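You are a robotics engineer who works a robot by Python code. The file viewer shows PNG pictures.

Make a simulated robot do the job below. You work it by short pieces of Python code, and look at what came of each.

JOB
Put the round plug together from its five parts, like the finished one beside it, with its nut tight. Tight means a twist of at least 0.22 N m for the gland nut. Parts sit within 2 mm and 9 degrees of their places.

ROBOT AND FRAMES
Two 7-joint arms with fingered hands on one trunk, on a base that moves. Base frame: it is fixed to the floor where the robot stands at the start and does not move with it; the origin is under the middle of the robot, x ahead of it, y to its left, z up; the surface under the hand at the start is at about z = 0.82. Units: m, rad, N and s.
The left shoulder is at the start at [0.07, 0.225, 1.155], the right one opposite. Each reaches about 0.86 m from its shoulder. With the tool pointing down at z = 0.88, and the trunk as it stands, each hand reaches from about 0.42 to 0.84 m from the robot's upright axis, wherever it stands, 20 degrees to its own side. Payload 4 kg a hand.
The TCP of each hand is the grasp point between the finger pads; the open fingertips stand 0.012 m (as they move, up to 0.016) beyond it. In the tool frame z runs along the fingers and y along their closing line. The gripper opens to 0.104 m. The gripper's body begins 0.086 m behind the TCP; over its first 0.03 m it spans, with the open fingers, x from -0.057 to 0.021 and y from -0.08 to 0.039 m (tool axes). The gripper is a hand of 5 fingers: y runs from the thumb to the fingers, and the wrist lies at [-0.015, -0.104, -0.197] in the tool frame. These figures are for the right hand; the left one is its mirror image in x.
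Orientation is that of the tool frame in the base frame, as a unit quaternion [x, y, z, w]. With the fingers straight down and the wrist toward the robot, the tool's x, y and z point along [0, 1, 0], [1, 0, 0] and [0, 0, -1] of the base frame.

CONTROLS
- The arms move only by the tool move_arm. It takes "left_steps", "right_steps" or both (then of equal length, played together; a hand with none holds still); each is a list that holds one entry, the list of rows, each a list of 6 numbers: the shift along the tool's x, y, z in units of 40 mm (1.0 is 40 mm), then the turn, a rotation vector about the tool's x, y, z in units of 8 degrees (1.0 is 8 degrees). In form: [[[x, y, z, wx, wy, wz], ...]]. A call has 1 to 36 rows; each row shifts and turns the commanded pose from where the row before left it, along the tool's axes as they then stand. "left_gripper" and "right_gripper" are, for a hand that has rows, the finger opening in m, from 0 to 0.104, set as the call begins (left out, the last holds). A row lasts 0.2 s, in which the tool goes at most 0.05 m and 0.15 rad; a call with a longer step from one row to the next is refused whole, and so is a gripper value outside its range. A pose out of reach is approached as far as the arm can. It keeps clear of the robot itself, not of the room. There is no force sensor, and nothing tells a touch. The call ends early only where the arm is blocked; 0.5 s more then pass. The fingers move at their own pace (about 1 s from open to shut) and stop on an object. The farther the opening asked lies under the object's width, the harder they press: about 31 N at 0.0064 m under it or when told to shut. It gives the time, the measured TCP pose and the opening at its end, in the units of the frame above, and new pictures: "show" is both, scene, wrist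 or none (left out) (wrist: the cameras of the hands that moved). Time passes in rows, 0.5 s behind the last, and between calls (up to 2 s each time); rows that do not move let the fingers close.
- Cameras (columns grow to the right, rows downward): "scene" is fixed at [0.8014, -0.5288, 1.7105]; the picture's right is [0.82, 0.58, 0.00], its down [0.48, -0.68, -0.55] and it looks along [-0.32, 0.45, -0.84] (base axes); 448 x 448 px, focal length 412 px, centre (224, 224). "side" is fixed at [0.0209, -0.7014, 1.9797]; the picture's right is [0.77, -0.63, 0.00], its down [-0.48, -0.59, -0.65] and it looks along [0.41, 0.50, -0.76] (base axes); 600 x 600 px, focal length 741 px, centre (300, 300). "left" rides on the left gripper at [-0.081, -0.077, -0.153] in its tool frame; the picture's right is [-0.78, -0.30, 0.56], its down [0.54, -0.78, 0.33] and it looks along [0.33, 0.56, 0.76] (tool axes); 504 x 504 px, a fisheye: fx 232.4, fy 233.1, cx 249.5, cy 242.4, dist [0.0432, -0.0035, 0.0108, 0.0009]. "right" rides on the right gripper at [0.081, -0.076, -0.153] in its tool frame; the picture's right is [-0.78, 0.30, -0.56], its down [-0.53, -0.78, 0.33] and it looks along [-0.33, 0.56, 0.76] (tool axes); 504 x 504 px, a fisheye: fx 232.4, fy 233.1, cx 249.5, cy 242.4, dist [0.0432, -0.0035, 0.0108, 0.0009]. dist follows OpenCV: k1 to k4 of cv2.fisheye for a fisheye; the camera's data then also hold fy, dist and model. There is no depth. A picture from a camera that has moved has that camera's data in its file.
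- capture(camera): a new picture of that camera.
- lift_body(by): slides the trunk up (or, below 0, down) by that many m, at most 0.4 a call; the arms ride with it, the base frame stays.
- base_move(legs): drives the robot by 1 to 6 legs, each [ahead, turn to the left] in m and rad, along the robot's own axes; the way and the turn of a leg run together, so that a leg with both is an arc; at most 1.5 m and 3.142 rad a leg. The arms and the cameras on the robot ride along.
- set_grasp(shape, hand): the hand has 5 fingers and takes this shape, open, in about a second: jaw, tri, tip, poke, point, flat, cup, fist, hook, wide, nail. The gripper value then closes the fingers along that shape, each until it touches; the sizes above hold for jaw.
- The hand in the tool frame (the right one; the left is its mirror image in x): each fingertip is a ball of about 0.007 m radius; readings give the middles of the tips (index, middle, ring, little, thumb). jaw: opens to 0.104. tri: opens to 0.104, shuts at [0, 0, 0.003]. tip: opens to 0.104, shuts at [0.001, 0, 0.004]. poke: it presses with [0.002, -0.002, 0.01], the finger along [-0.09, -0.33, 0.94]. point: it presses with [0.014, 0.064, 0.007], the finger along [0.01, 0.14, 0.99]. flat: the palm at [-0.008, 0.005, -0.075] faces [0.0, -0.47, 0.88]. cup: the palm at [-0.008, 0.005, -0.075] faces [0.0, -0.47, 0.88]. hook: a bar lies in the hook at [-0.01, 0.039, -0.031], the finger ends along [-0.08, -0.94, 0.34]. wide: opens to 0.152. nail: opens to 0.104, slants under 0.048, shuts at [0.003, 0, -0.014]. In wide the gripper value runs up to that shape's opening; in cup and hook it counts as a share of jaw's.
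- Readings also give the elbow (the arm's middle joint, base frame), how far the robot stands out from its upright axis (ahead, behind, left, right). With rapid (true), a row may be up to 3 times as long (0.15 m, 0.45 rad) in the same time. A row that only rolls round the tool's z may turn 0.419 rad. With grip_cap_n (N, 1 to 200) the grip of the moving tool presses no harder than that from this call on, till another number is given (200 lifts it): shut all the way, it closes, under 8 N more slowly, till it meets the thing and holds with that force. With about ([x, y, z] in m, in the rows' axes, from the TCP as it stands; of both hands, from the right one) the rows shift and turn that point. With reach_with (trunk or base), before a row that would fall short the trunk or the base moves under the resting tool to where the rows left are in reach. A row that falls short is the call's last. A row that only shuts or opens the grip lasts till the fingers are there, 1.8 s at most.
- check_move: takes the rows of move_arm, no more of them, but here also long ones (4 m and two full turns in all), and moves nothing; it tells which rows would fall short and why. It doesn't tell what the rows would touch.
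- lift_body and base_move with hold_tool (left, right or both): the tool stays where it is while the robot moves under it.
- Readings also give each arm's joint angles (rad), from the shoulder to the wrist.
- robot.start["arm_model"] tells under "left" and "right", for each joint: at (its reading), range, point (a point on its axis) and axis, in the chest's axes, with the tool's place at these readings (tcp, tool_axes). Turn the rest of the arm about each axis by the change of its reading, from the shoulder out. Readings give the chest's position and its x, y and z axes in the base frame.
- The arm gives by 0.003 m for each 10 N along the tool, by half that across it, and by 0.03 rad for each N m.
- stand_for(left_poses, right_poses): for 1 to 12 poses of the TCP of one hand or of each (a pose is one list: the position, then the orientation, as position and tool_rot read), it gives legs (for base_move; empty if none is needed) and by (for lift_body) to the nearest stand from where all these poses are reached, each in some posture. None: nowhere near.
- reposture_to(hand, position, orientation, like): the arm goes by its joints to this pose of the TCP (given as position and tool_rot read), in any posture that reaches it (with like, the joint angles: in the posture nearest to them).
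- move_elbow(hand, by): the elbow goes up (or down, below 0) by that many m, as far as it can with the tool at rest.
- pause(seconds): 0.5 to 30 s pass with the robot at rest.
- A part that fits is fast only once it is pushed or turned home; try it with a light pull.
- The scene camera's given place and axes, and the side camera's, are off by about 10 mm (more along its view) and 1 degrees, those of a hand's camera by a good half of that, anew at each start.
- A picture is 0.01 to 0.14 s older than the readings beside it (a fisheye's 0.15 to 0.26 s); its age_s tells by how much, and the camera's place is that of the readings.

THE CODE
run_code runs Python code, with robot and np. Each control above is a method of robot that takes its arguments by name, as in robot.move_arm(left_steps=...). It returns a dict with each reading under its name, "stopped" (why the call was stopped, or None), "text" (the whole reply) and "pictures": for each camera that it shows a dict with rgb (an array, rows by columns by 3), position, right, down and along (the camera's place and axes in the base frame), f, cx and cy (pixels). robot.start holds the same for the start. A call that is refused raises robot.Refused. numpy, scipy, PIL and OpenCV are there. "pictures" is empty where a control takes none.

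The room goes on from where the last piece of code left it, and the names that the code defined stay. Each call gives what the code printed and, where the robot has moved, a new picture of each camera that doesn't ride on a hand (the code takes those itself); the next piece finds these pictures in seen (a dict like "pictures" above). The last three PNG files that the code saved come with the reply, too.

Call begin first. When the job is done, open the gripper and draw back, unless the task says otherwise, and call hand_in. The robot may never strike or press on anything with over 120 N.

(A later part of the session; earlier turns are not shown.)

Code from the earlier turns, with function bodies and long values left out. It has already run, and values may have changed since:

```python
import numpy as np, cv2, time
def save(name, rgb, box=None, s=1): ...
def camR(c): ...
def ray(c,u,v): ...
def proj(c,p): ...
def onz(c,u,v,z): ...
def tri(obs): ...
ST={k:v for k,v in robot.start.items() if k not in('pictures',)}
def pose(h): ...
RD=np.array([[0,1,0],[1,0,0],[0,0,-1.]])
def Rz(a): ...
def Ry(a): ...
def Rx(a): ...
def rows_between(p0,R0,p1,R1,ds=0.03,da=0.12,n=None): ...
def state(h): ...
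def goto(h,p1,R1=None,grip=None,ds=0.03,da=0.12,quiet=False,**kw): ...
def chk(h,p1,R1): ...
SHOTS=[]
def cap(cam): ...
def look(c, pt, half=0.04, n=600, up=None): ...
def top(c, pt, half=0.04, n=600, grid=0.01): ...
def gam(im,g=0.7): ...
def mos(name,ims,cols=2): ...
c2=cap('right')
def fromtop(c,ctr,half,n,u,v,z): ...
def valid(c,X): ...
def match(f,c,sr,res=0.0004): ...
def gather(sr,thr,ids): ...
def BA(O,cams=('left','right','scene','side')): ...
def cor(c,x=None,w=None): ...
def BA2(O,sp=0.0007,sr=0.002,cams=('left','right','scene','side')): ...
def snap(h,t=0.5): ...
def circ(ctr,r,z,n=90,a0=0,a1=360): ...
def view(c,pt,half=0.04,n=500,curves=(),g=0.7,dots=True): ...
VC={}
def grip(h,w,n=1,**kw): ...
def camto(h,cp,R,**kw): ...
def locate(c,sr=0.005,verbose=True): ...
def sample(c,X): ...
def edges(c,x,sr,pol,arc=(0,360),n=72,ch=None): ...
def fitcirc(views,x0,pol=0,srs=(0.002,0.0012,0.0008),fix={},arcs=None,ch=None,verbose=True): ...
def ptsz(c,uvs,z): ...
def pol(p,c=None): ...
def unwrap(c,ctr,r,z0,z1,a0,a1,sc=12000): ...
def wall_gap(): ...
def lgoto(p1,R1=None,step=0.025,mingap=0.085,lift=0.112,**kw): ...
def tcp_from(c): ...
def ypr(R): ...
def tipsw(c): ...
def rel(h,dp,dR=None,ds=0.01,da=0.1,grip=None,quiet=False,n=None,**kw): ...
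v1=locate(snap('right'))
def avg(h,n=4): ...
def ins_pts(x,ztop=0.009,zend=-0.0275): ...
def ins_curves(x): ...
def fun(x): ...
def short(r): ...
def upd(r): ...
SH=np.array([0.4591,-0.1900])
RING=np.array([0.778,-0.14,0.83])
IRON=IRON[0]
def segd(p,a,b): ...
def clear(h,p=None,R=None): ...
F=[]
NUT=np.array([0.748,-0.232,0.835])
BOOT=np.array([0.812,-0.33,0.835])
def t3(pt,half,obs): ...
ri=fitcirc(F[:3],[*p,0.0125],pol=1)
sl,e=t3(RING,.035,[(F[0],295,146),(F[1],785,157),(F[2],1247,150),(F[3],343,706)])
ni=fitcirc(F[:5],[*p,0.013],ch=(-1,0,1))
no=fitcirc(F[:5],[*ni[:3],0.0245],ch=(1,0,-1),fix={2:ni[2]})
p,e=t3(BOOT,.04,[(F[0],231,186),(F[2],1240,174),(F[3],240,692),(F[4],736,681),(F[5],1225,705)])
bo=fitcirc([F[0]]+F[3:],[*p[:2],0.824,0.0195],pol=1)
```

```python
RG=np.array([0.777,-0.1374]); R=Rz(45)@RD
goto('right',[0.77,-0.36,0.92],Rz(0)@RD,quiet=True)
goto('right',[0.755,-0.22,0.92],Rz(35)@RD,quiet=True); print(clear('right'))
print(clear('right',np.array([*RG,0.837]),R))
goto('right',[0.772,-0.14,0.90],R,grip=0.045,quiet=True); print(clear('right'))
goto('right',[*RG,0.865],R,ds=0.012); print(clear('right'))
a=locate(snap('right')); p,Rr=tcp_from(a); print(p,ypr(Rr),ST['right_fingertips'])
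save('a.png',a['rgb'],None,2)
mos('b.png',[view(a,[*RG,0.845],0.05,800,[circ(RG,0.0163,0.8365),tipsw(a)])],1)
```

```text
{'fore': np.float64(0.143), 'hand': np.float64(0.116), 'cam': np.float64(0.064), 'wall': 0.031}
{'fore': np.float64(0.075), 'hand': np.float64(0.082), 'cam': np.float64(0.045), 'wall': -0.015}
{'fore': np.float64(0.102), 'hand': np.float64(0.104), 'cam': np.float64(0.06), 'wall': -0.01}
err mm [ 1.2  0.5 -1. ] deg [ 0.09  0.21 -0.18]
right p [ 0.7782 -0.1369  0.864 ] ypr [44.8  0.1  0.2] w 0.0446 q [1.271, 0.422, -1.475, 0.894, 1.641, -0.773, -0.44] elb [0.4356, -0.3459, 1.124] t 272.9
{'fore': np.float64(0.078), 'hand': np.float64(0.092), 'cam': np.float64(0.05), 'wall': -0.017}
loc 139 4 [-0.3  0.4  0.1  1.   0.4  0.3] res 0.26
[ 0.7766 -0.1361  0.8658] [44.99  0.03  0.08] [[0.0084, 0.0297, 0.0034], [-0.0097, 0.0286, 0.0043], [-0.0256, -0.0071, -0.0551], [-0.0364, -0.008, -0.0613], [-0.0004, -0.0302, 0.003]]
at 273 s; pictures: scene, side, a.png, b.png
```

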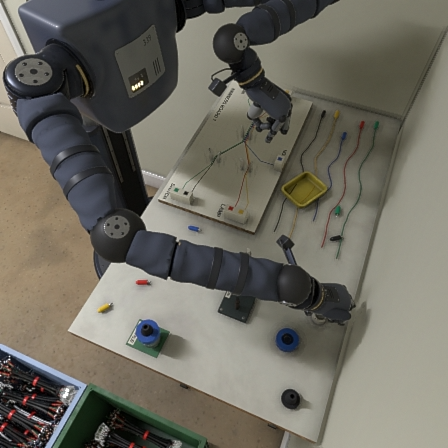

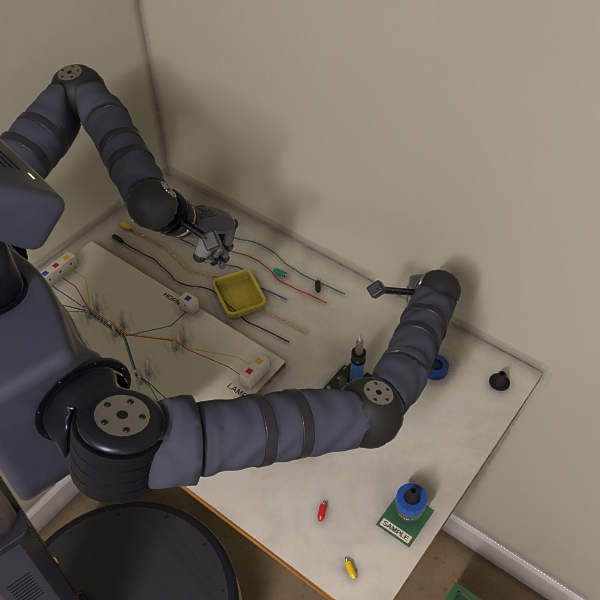

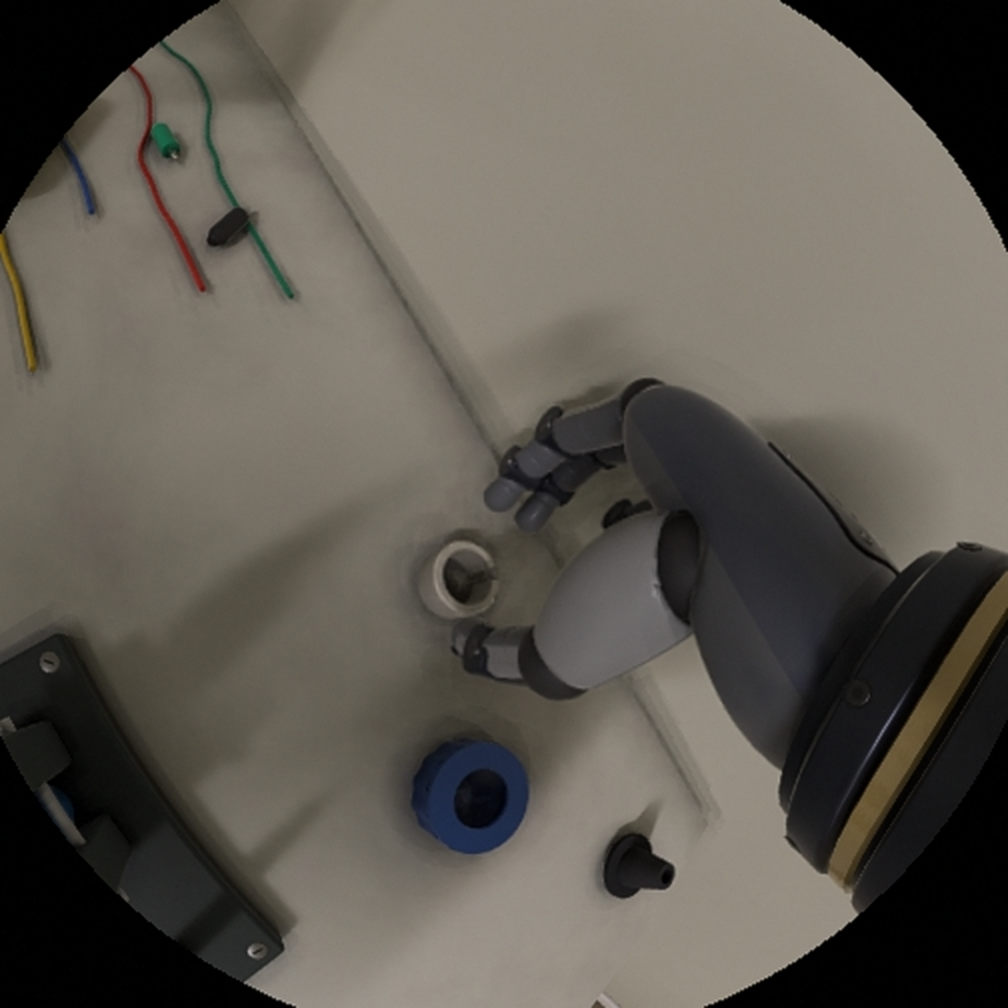

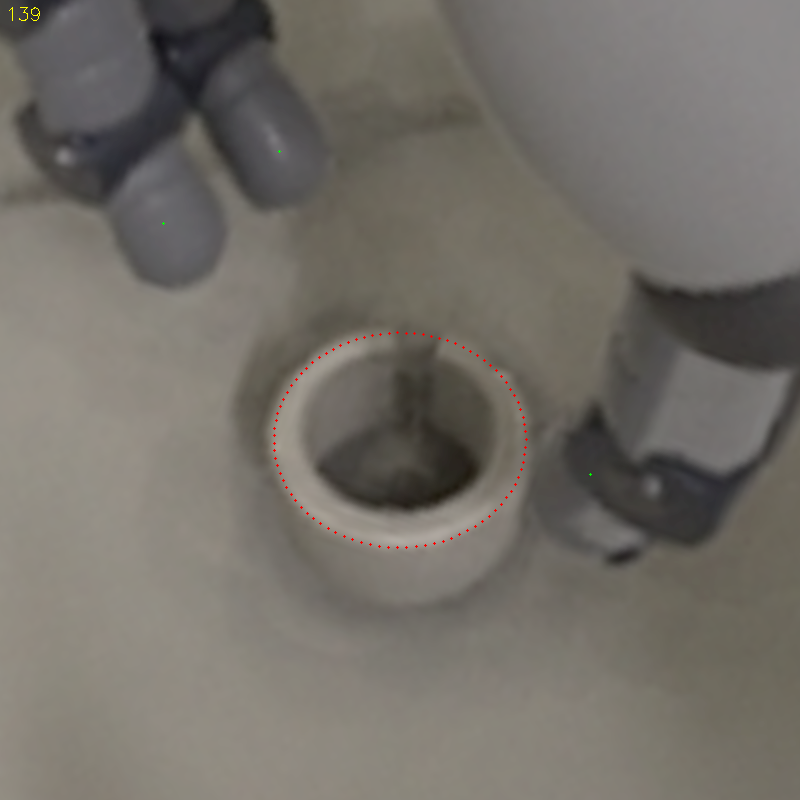

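```python
rel('right',[0.0002,-0.0007,-0.028],ds=0.008)
a=locate(snap('right')); p,Rr=tcp_from(a); print(p,ypr(Rr),ST['right_fingertips'])
ri2=fitcirc([F[1],F[2],SHOTS[139],a],[*RG,0.8365,0.0126],pol=1)
mos('b.png',[view(a,[*RG,0.835],0.04,800,[circ(RG,0.0163,0.8365),tipsw(a)])],1)
```

```text
right p [ 0.778  -0.1373  0.8371] ypr [44.8  0.1  0.2] w 0.0446 q [1.22, 0.391, -1.454, 0.826, 1.648, -0.745, -0.503] elb [0.4352, -0.3346, 1.1072] t 274.6
loc 140 3 [-0.9  0.1  0.5  1.1  1.4  0.9] res 0.44
[ 0.7762 -0.1372  0.8369] [44.93  0.12  0.26] [[0.0084, 0.0297, 0.0034], [-0.0097, 0.0286, 0.0043], [-0.0256, -0.0071, -0.0551], [-0.0364, -0.008, -0.0613], [-0.0004, -0.0302, 0.003]]
circle mm [ 776.94 -137.23  838.11   12.53] res [0.48, 0.1, 0.11, 0.09]
at 275 s; pictures: scene, side, b.png
```

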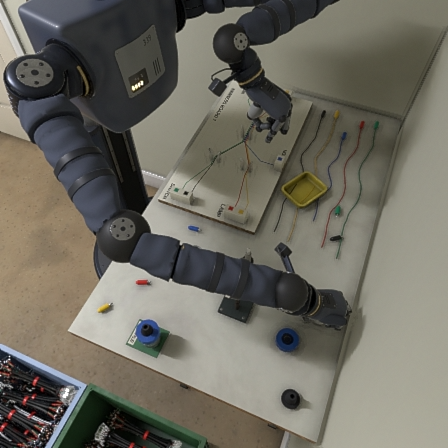

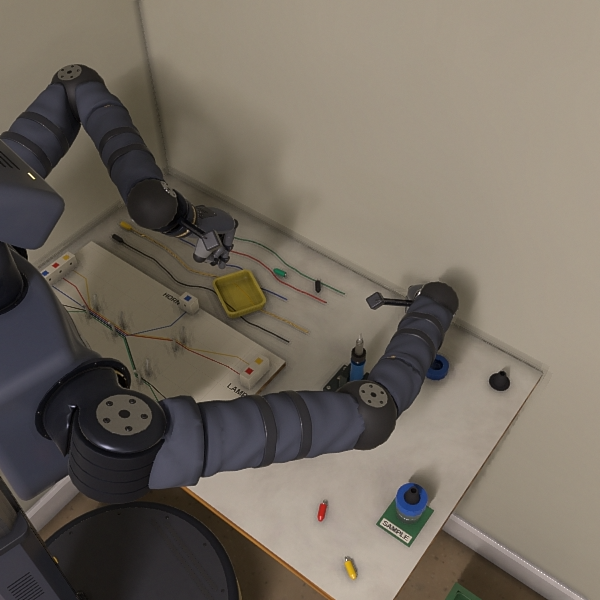

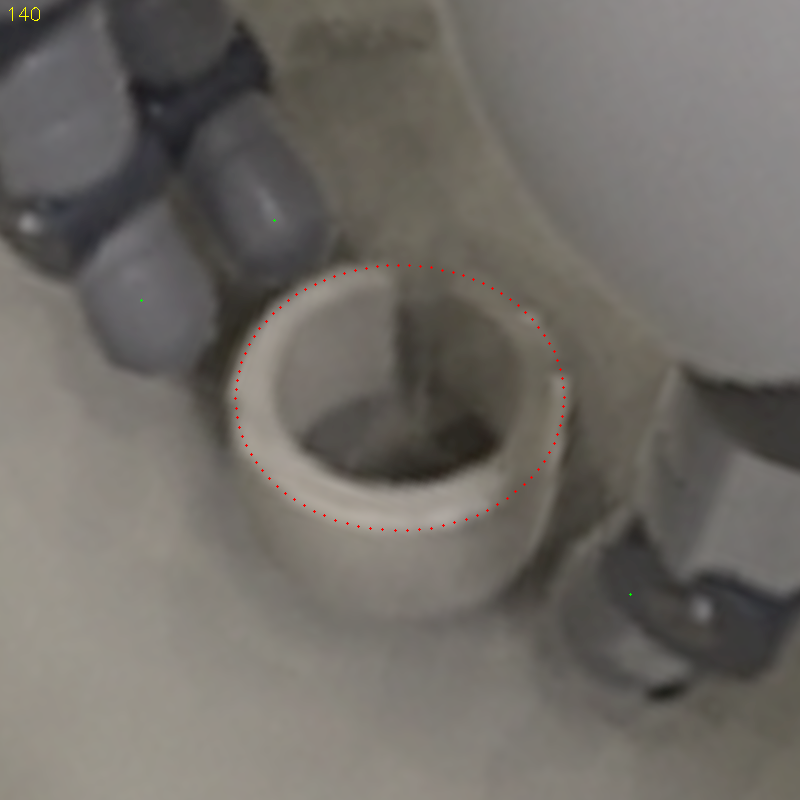

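```python
rel('right',[0,0,0.001],quiet=True)
grip('right',0.0,grip_cap_n=4); grip('right',0.0,n=3); a0=locate(snap('right')); print(ST['right_fingertips'],ST['right_gripper_width'])
rel('right',[-0.002,0,0.03],ds=0.006)
a=locate(snap('right')); p,Rr=tcp_from(a); print(p,ypr(Rr),ST['right_fingertips'])
mos('b.png',[view(c,tcp_from(c)[0],0.035,700,[tipsw(c)]) for c in(a0,a)],2)
```

```text
loc 141 3 [-1.2  0.3  0.8  1.6  1.4  1.6] res 0.41
[[0.0086, 0.0195, 0.004], [-0.0089, 0.0198, 0.0043], [-0.025, -0.0062, -0.0602], [-0.036, -0.0068, -0.0663], [-0.0009, -0.0217, 0.0032]] 0.0266
right p [ 0.7768 -0.1375  0.8673] ypr [44.8  0.   0.1] w 0.0265 q [1.279, 0.429, -1.492, 0.906, 1.649, -0.768, -0.431] elb [0.4351, -0.3436, 1.1281] t 280.5
loc 142 4 [-1.2  1.2  0.3  1.9  1.3  2. ] res 0.49
[ 0.776  -0.1368  0.8671] [44.96  0.04  0.33] [[0.0086, 0.0195, 0.004], [-0.0089, 0.0198, 0.0043], [-0.025, -0.0062, -0.0602], [-0.036, -0.0068, -0.0663], [-0.0009, -0.0217, 0.0032]]
at 281 s; pictures: scene, side, b.png
```

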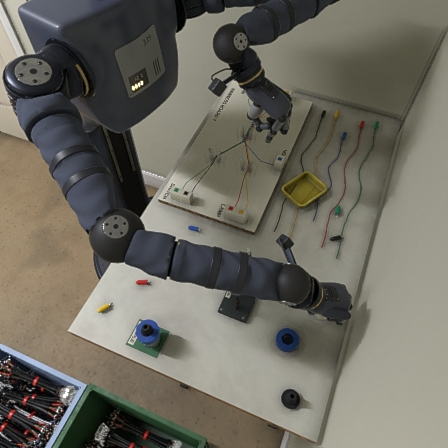

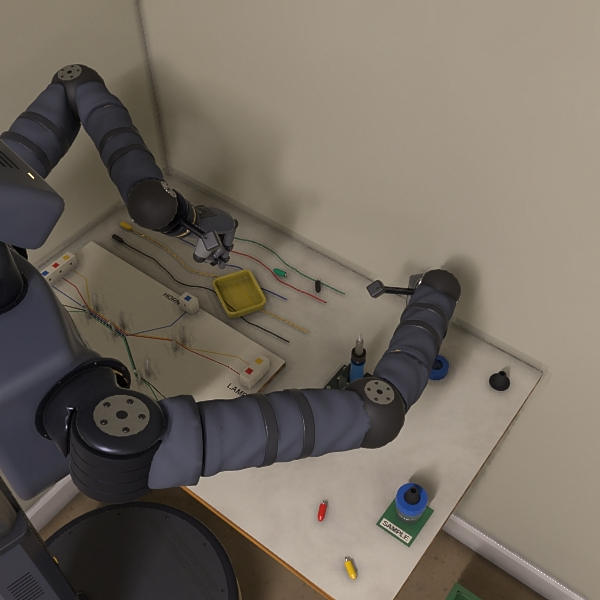

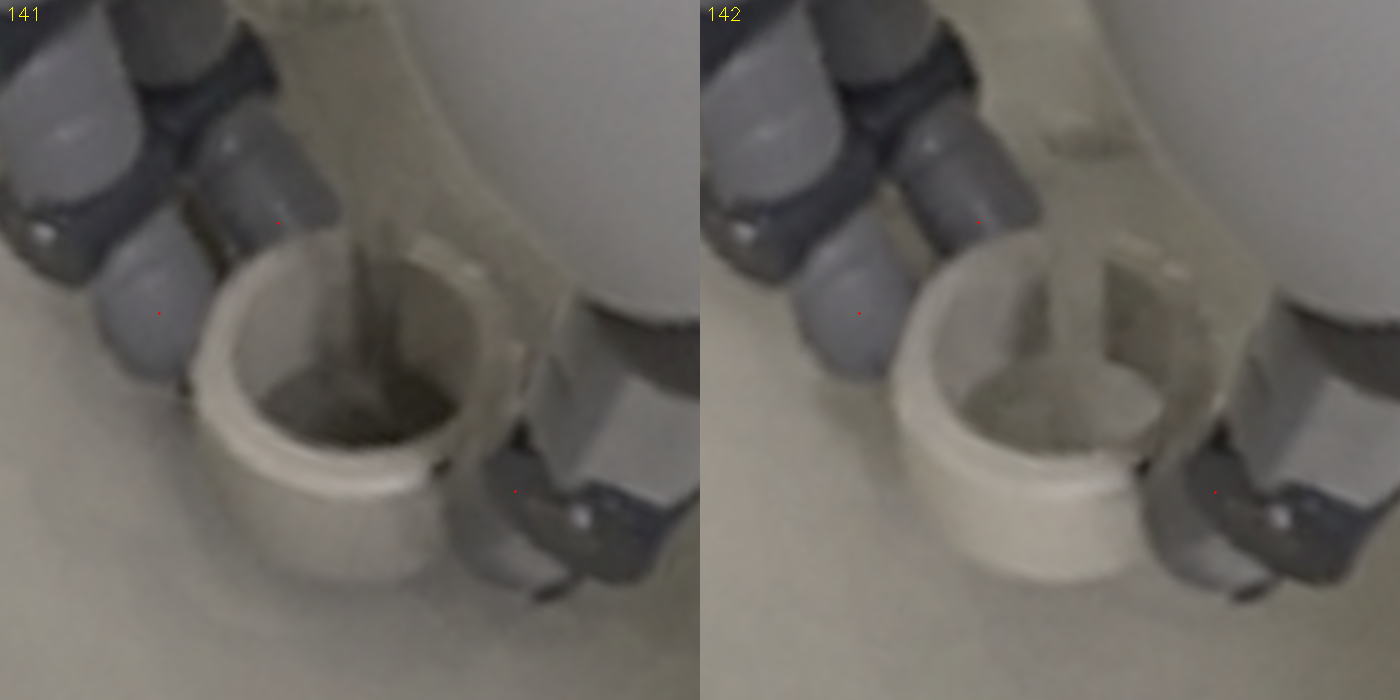

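```python
R=Rz(31)@RD
goto('right',[0.76,-0.22,0.93],Rz(40)@RD,quiet=True,ds=0.02)
goto('right',[0.68,-0.32,0.96],R,quiet=True,ds=0.025); print(clear('right'))
goto('right',[0.50,-0.30,0.96],R,quiet=True,ds=0.025); print(clear('right'))
goto('left',[0.53,-0.02,0.98],Rz(-50)@RD,quiet=True); print(wall_gap())
goto('left',[0.53,-0.03,0.90],Rz(-50)@RD); print(wall_gap(),clear('left'))
goto('right',[*SH,0.93],R,quiet=True,ds=0.02)
goto('right',[*SH,0.90],R,ds=0.01); print(clear('right'))
upd(robot.pause(seconds=0.5))
a=locate(avg('right',3)); b=locate(avg('left',3)); p,Rr=tcp_from(a); print(p,ypr(Rr),ST['right_fingertips'])
mos('b.png',[view(c,[*SH,0.88],0.04,800,[circ(SH,0.02,0.871),circ(p,0.0163,p[2])]) for c in(a,b)],2)
```

```text
{'fore': np.float64(0.221), 'hand': np.float64(0.137), 'cam': np.float64(0.136), 'wall': 0.132}
{'fore': np.float64(0.258), 'hand': np.float64(0.098), 'cam': np.float64(0.217), 'wall': 0.305}
0.16032189999999996
err mm [0.7 0.5 0.3] deg [ 0.25 -0.03 -0.23]
left p [ 0.5307 -0.0295  0.9003] ypr [-50.2   0.2   0.2] w 0.0 q [1.436, 0.483, -1.791, 1.962, 0.866, -0.876, 0.859] elb [0.4365, 0.3594, 1.1663] t 290.1
0.1771934 {'fore': np.float64(0.226), 'hand': np.float64(0.084), 'cam': np.float64(0.199), 'wall': 0.209}
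err mm [-0.7 -1.   1. ] deg [ 0.23 -0.52  0.08]
right p [ 0.4584 -0.191   0.901 ] ypr [31.1 -0.6 -0.1] w 0.0274 q [1.133, 1.26, -1.607, 2.412, 0.642, -0.892, 0.874] elb [0.2471, -0.5326, 1.1644] t 293.2
{'fore': np.float64(0.207), 'hand': np.float64(0.059), 'cam': np.float64(0.213), 'wall': 0.322}
loc 145 10 [-0.2  0.3 -0.4  1.2 -0.   1. ] res 0.16
loc 148 12 [-0.  -0.7  0.8 -1.  -0.  -1.7] res 0.2
[ 0.4583 -0.1911  0.9003] [31.16 -0.48  0.06] [[0.0086, 0.0195, 0.004], [-0.0089, 0.0198, 0.0043], [-0.025, -0.0062, -0.0602], [-0.036, -0.0068, -0.0663], [-0.0004, -0.0228, 0.0031]]
at 294 s; pictures: scene, side, b.png
```

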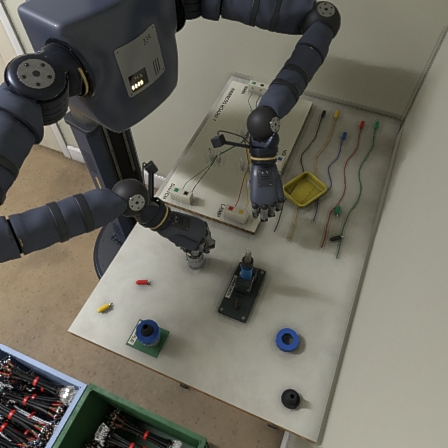

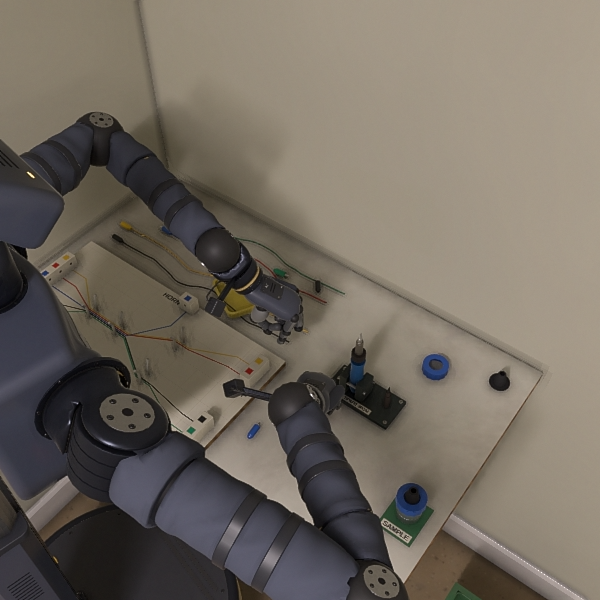

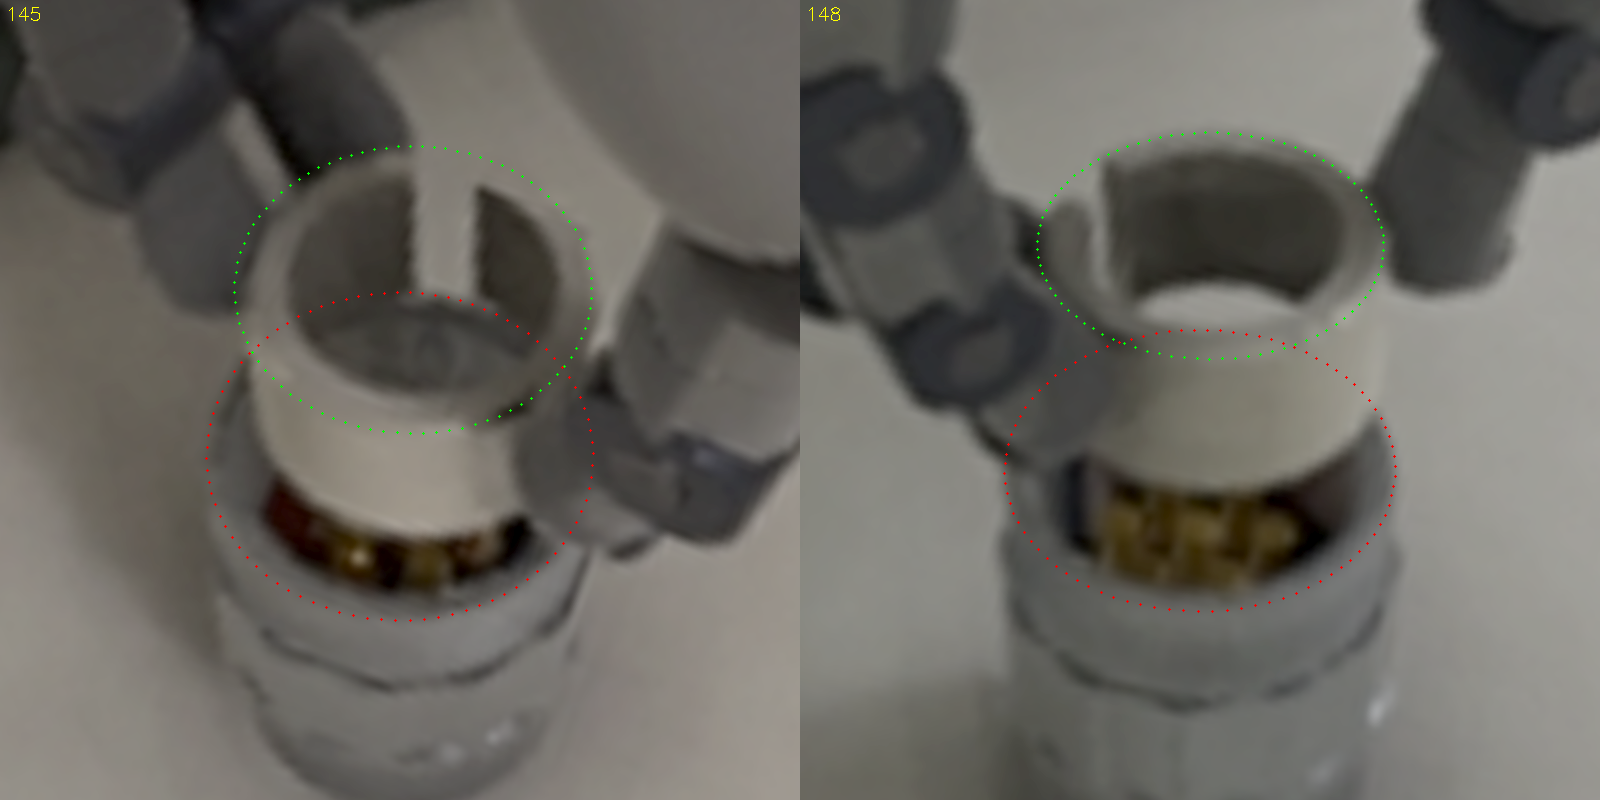

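```python
va,vb=VC[a['id']],VC[b['id']]
rt=fitcirc([a,b],[0.4578,-0.1915,0.901,0.0126],pol=1,srs=(0.0015,0.001,0.0006))
rb=fitcirc([a,b],[*rt[:2],0.884,0.016],pol=-1,arcs=[(110,205),(60,160)],fix={3:0.0155},srs=(0.002,0.001))
rbi=fitcirc([a,b],[*rt[:2],0.884,0.0126],pol=-1,arcs=[(-10,30),(-120,-35)],fix={3:0.0126},srs=(0.002,0.001))
s_l=onz(va,413,178,rt[2]); s_r=onz(va,478,184,rt[2]); print(pol(s_l,rt),pol(s_r,rt),pol((s_l+s_r)/2,rt))
print(tri([(va,478,184),(vb,1103-800,168)]))
mos('b.png',[view(c,[*SH,0.88],0.04,800,[circ(SH,0.02,0.871),circ(rt,rt[3],rt[2]),circ(rt,0.0155,rt[2]-0.0175),circ(rt,0.0126,rt[2]-0.0175),circ(SH,0.0207,0.8555)]) for c in(a,b)],2)
```

```text
circle mm [ 458.04 -191.95  900.48   12.44] res [0.09, 0.02]
circle mm [ 458.1  -192.25  881.93   16.33] res [0.08, 0.07]
circle mm [ 458.4  -193.5   881.13   12.6 ] res [0.13, 0.11]
r 12.2 ang -9.0 z 0.9005 r 12.6 ang -37.7 z 0.9005 r 12.0 ang -23.6 z 0.9005
(array([ 0.4704, -0.2005,  0.8987]), [[1.5, -8.3], [5.0, 6.5]])
at 294 s; pictures: b.png
```

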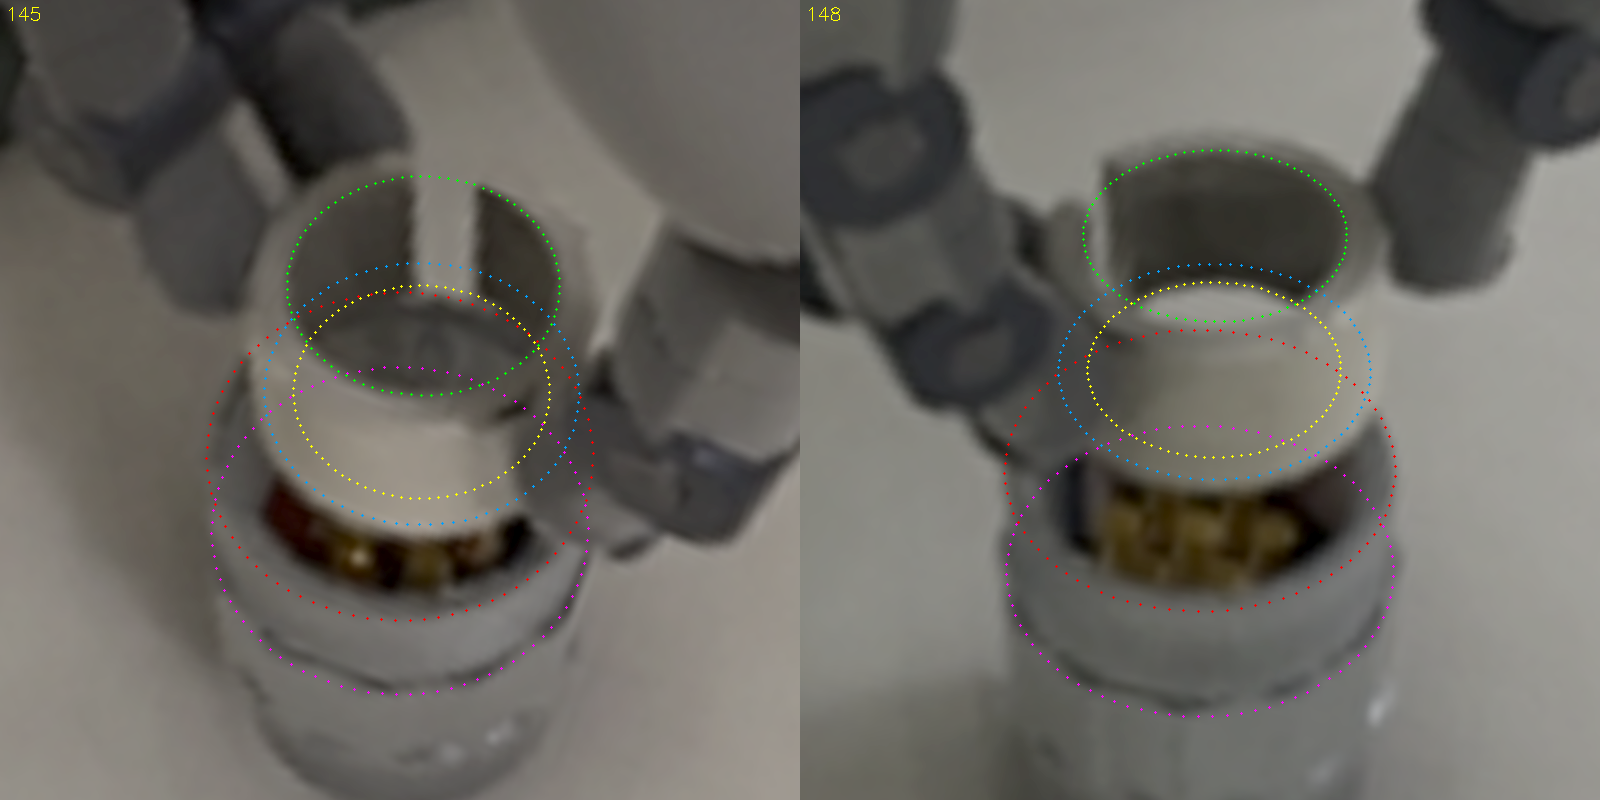

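```python
rel('right',[0.0008,0.0019,0],Rz(-2.5),n=2,quiet=True)
rel('right',[0,0,-0.009],ds=0.003)
def ringcheck(z):
    global a,b,rt
    upd(robot.pause(seconds=0.5))
    a=locate(avg('right',3)); b=locate(avg('left',3)); p,Rr=tcp_from(a); print(p,ypr(Rr),ST['right_fingertips'])
    rt=fitcirc([a,b],[*SH,z,0.0125],pol=1,srs=(0.0015,0.001,0.0006))
    mos('b.png',[view(c,[*SH,0.875],0.035,800,[circ(SH,0.02,0.871),circ(rt,rt[3],rt[2]),circ(SH,0.0207,0.8555)]) for c in(a,b)],2)
ringcheck(0.8915)
```

```text
right p [ 0.4594 -0.1892  0.8913] ypr [28.3 -0.4  0.1] w 0.0274 q [1.098, 1.232, -1.604, 2.403, 0.572, -0.925, 0.953] elb [0.2558, -0.5321, 1.1594] t 295.5
loc 151 9 [ 0.1 -0.1 -0.6  1.3  0.4  0.2] res 0.2
loc 154 11 [-0.1 -0.8  0.9 -0.9  0.1 -1.3] res 0.22
[ 0.4598 -0.1892  0.8913] [28.51 -0.42  0.11] [[0.0086, 0.0195, 0.004], [-0.0089, 0.0198, 0.0043], [-0.025, -0.0062, -0.0602], [-0.036, -0.0068, -0.0663], [-0.0004, -0.0228, 0.0031]]
circle mm [ 460.02 -190.21  890.73   12.6 ] res [0.09, 0.02]
at 296 s; pictures: scene, side, b.png
```

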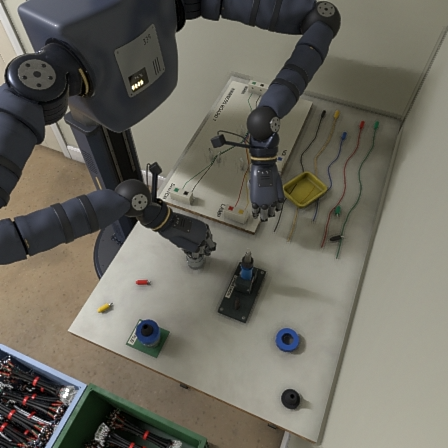

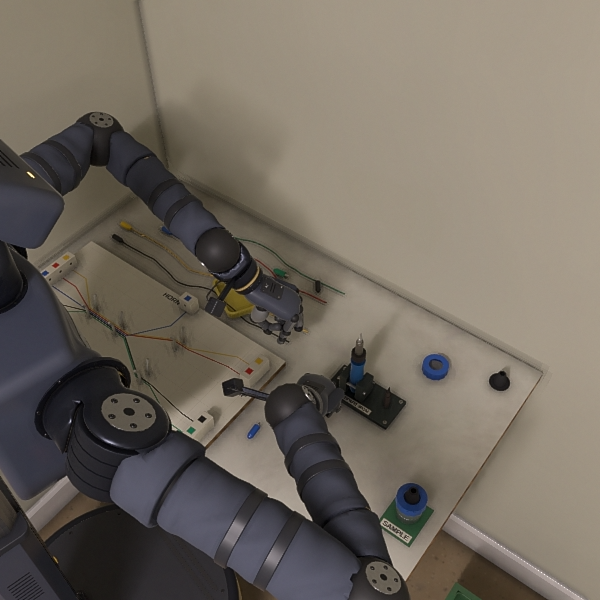

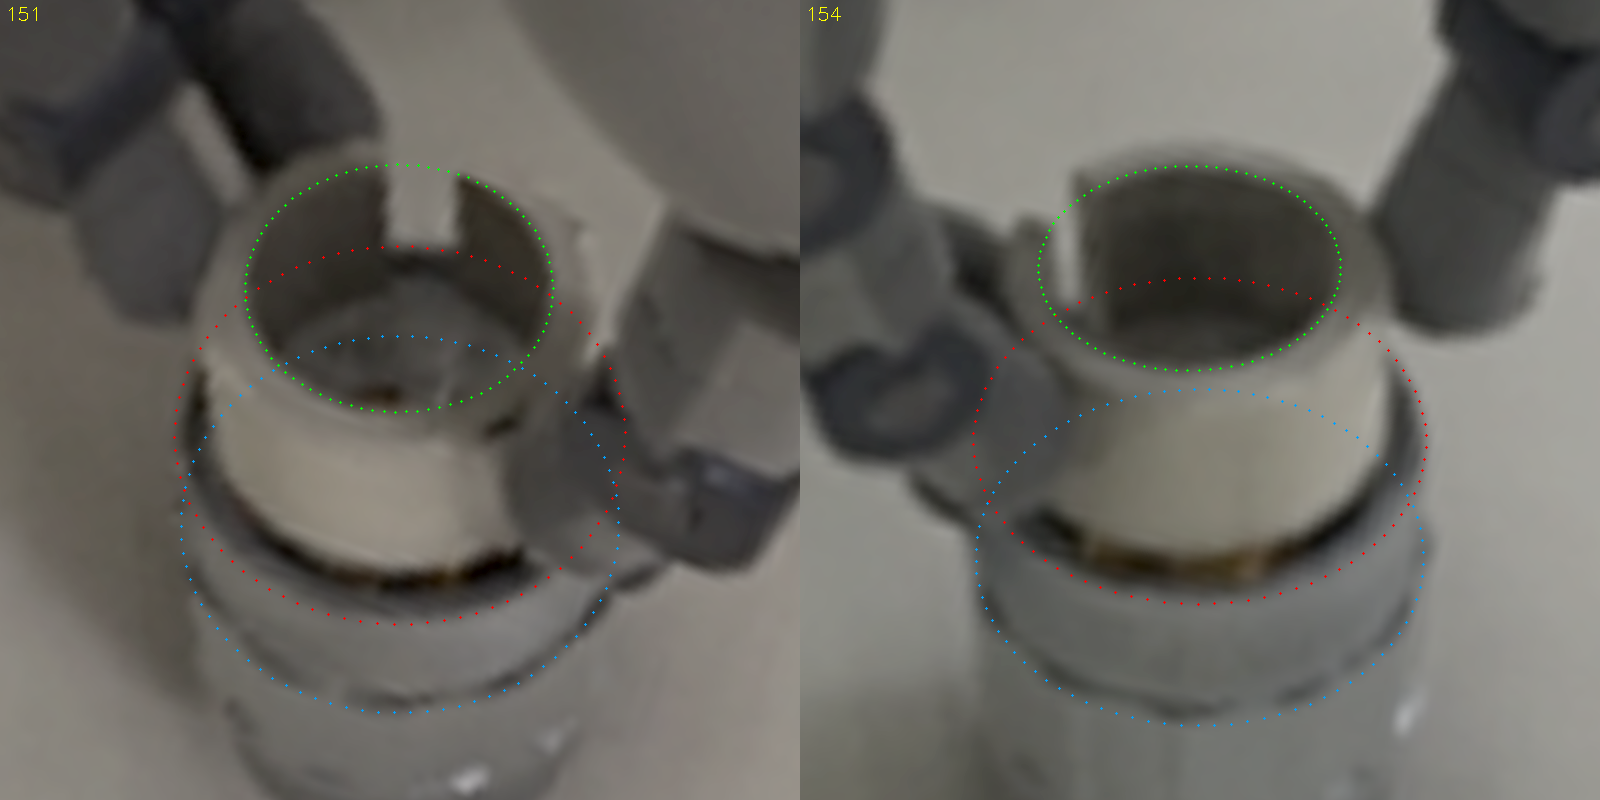

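```python
rel('right',[-0.0009,-0.0001,0],quiet=True)
rel('right',[0,0,-0.007],ds=0.001)
ringcheck(0.884)
```

```text
right p [ 0.4588 -0.1894  0.8851] ypr [28.3 -0.4  0.1] w 0.0274 q [1.079, 1.229, -1.609, 2.396, 0.546, -0.916, 0.962] elb [0.2497, -0.5302, 1.1565] t 298.2
loc 157 9 [-0.5  0.1 -1.1  0.7  1.9 -0.1] res 0.32
loc 160 10 [-0.1 -0.8  0.8 -0.8 -0.  -1. ] res 0.25
[ 0.4588 -0.189   0.8846] [28.42 -0.46  0.04] [[0.0086, 0.0195, 0.004], [-0.0089, 0.0198, 0.0043], [-0.025, -0.0062, -0.0602], [-0.036, -0.0068, -0.0663], [-0.0004, -0.0228, 0.0031]]
circle mm [ 458.68 -189.95  884.66   12.47] res [0.09, 0.1]
at 299 s; pictures: scene, side, b.png
```

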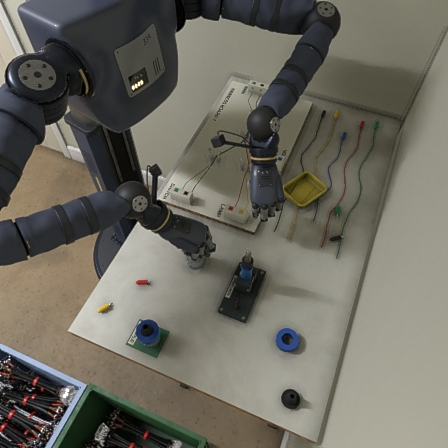

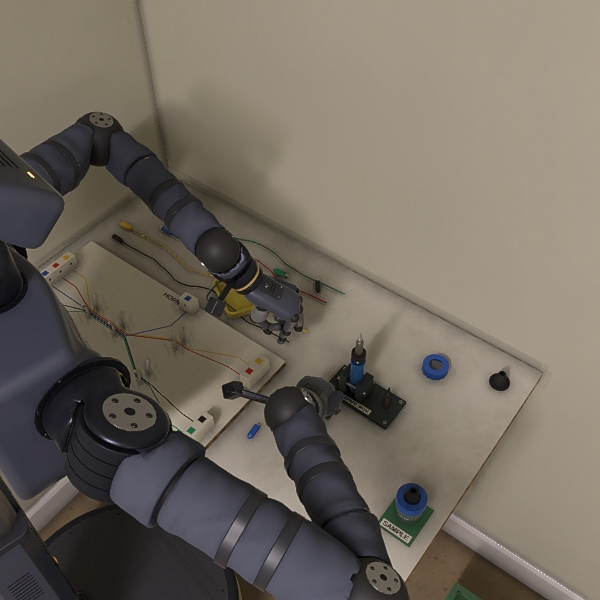

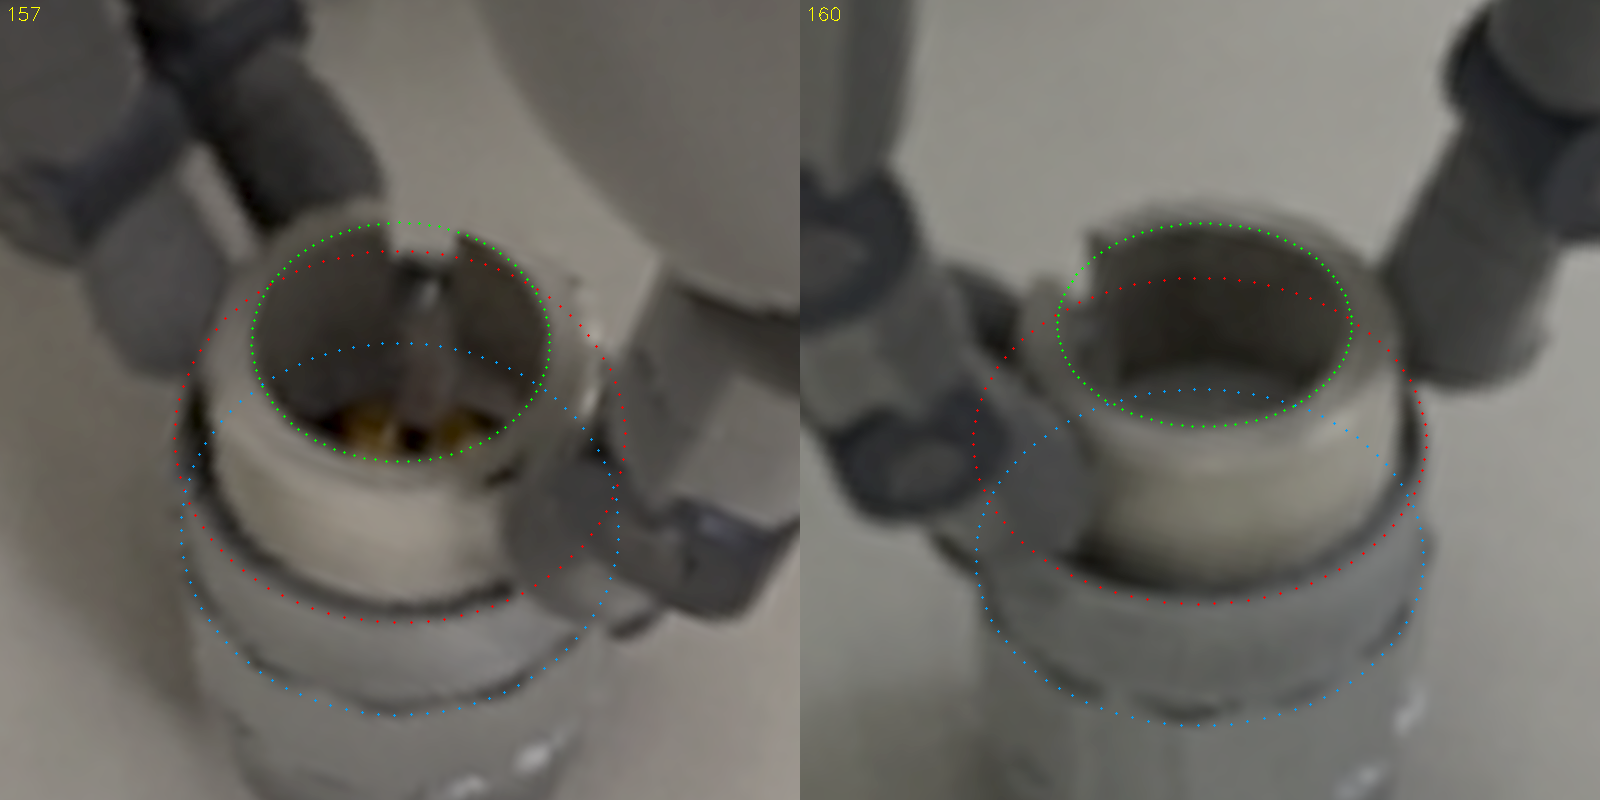

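```python
rel('right',[0.0002,0,-0.0015],ds=0.0008,quiet=True)
grip('right',0.0,n=2,grip_cap_n=2); grip('right',0.042)
rel('right',[0,0,0.02],ds=0.007,quiet=True)
upd(robot.pause(seconds=0.5))
a=locate(avg('right',3)); b=locate(avg('left',3))
mos('b.png',[view(c,[*SH,0.87],0.035,800,[circ(SH,0.02,0.871)]) for c in(a,b)],2)
```

```text
loc 163 9 [ 0.3 -0.3 -1.   0.3  0.3 -0.8] res 0.19
loc 166 12 [ 0.1 -0.8  0.9 -0.8  0.  -1.6] res 0.21
at 303 s; pictures: scene, side, b.png
```

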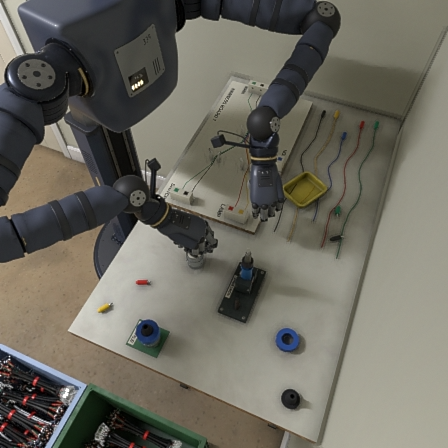

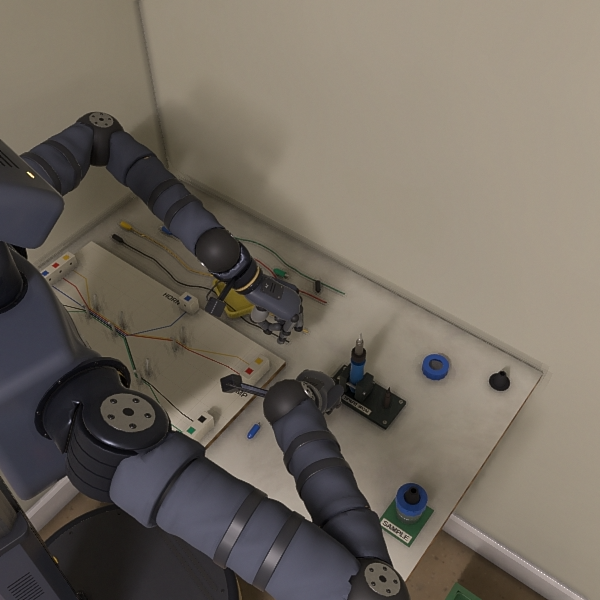

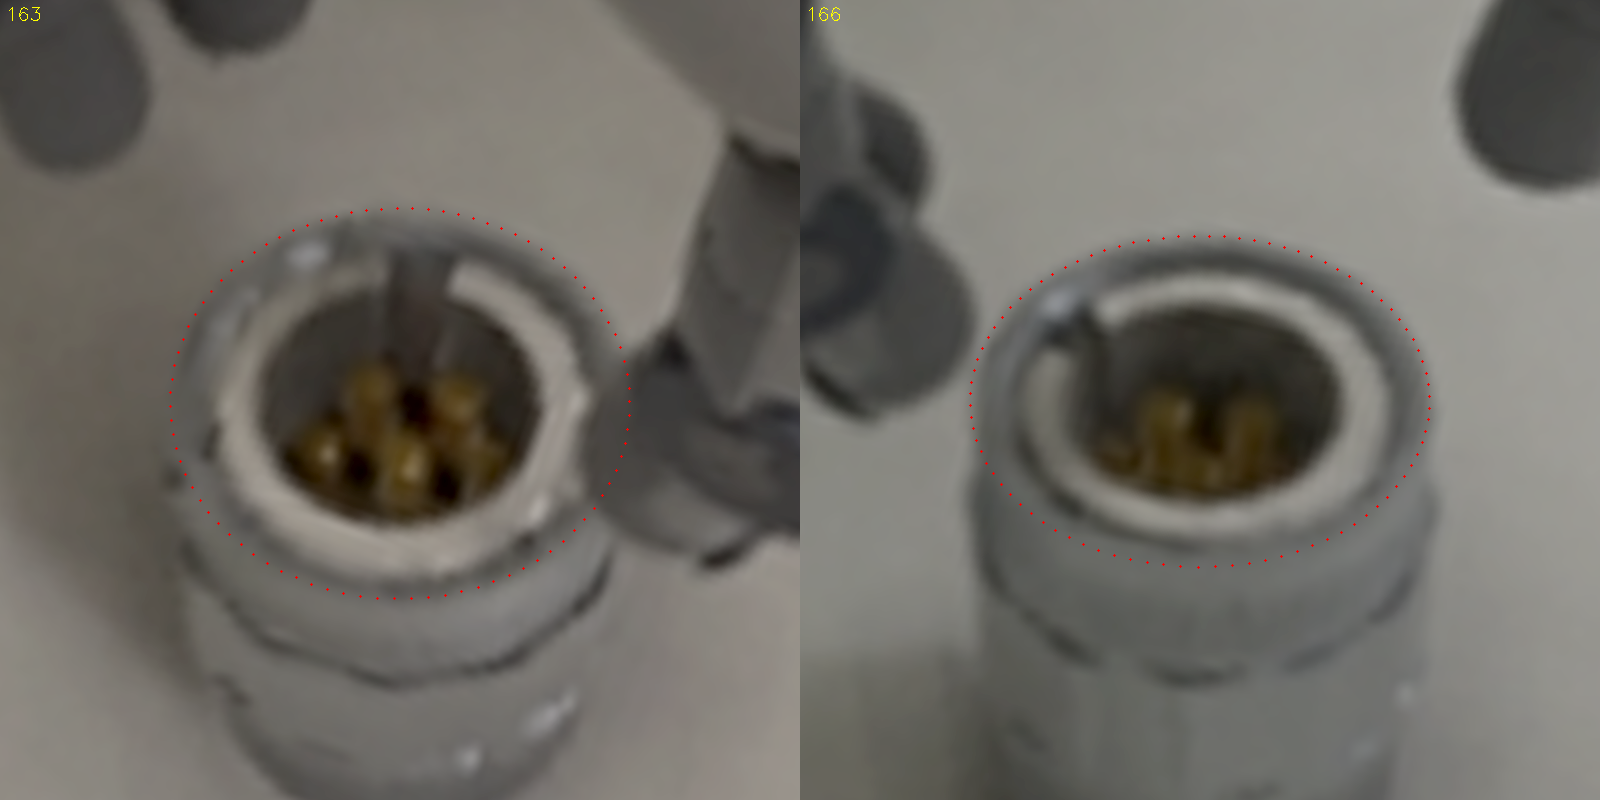

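```python
print(fitcirc([a,b],[*SH,0.870,0.0125],pol=1,srs=(0.0015,0.001,0.0006)))
goto('right',[0.46,-0.21,0.95],quiet=True)
goto('right',[0.50,-0.31,0.96],Rz(20)@RD,quiet=True)
R=Rz(5)@RD; BTX=np.array([0.8135,-0.3275])
print(chk('right',[*BTX,0.844],R)[:100])
goto('right',[0.79,-0.33,0.94],R,quiet=True); print(clear('right'))
goto('right',[*BTX,0.885],R,ds=0.015,grip=0.04); print(clear('right'))
a=snap('right'); p,Rr=tcp_from(a); print(p,ypr(Rr))
mos('b.png',[view(a,[*BTX,0.845],0.05,800,[circ(BTX,0.019,0.8225),circ(BTX,0.007,0.854),tipsw(a)],g=.55)],1)
```

```text
circle mm [ 458.76 -189.81  870.22   12.43] res [0.02, 0.01]
[ 0.4588 -0.1898  0.8702  0.0124]
every row is in reach
right fingertips at the last pose, as now bent (base frame): [[0.84, -0.318, 0
{'fore': np.float64(0.201), 'hand': np.float64(0.192), 'cam': np.float64(0.138), 'wall': 0.037}
err mm [ 2.1 -0.5 -2.4] deg [ 0.    0.   -0.06]
right p [ 0.8156 -0.328   0.8826] ypr [4.9 0.  0. ] w 0.0387 q [1.297, 0.609, -1.456, 0.827, 1.319, -0.752, 0.188] elb [0.4122, -0.4, 1.1421] t 309.4
{'fore': np.float64(0.174), 'hand': np.float64(0.179), 'cam': np.float64(0.133), 'wall': 0.009}
[ 0.8162 -0.3274  0.8833] [ 4.95  0.13 -0.05]
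at 310 s; pictures: scene, side, b.png
```

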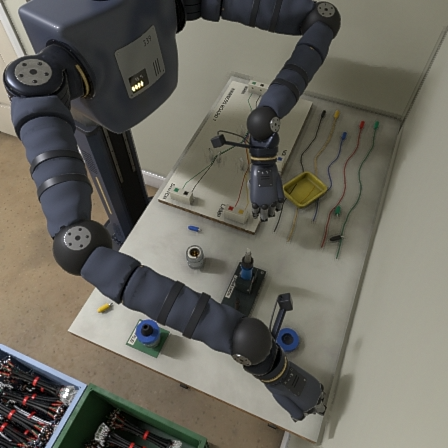

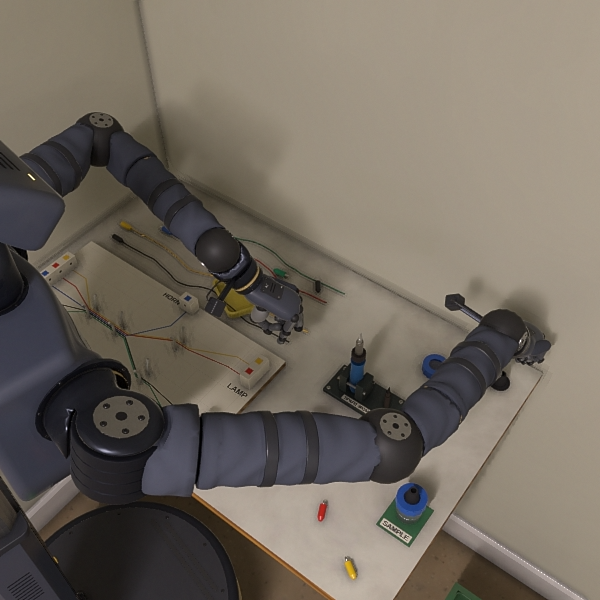

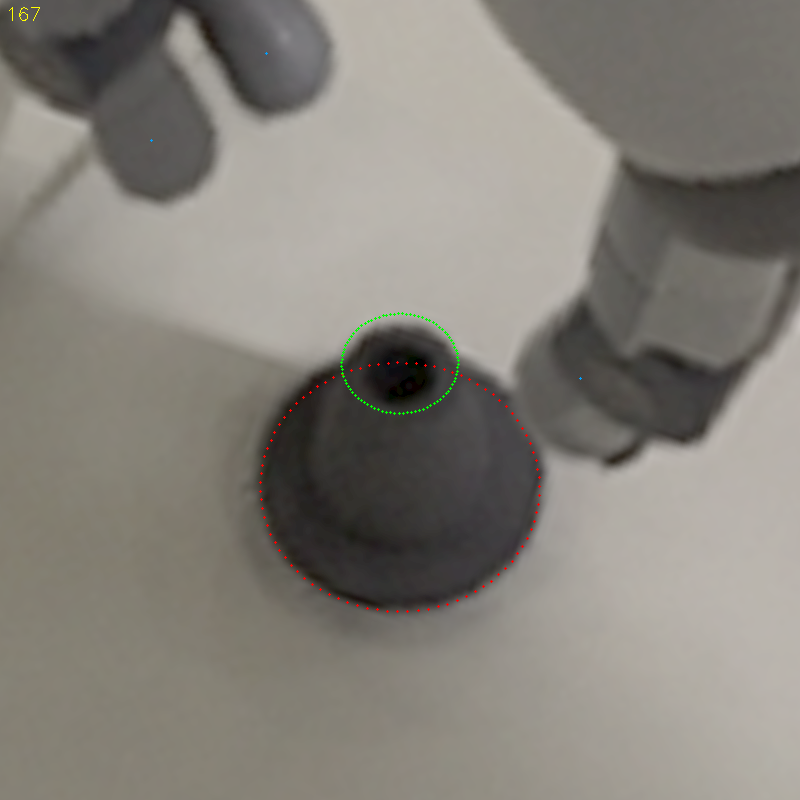

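```python
rel('right',[-0.0022,0.0002,-0.01],quiet=True)
rel('right',[0,0,-0.031],ds=0.008,grip=0.032)
a0=snap('right')
grip('right',0.0,grip_cap_n=4); grip('right',0.0,n=3); a1=snap('right'); print(ST['right_fingertips'],ST['right_gripper_width'])
rel('right',[-0.002,0,0.03],ds=0.006)
a=snap('right'); print(ST['right_fingertips'])
mos('b.png',[view(c,tcp_from(c)[0]-[0,0,0.008],0.035,520,[tipsw(c)],g=.55) for c in(a0,a1,a)],3)
```

```text
right p [ 0.8132 -0.3274  0.8413] ypr [ 4.8  0.2 -0.1] w 0.0334 q [1.239, 0.571, -1.48, 0.754, 1.346, -0.667, 0.159] elb [0.4136, -0.3873, 1.1231] t 311.9
[[0.0093, 0.0128, 0.0046], [-0.0093, 0.0141, 0.0043], [-0.0251, -0.0059, -0.0612], [-0.0359, -0.0076, -0.067], [0.0004, -0.0168, 0.0023]] 0.0144
right p [ 0.8123 -0.3274  0.8713] ypr [ 4.8  0.1 -0.1] w 0.0144 q [1.281, 0.613, -1.475, 0.834, 1.318, -0.724, 0.204] elb [0.4109, -0.3958, 1.1366] t 316.8
[[0.0093, 0.0128, 0.0046], [-0.0093, 0.0141, 0.0043], [-0.0251, -0.0059, -0.0612], [-0.0359, -0.0076, -0.067], [0.0001, -0.0158, 0.0025]]
at 317 s; pictures: scene, side, b.png
```

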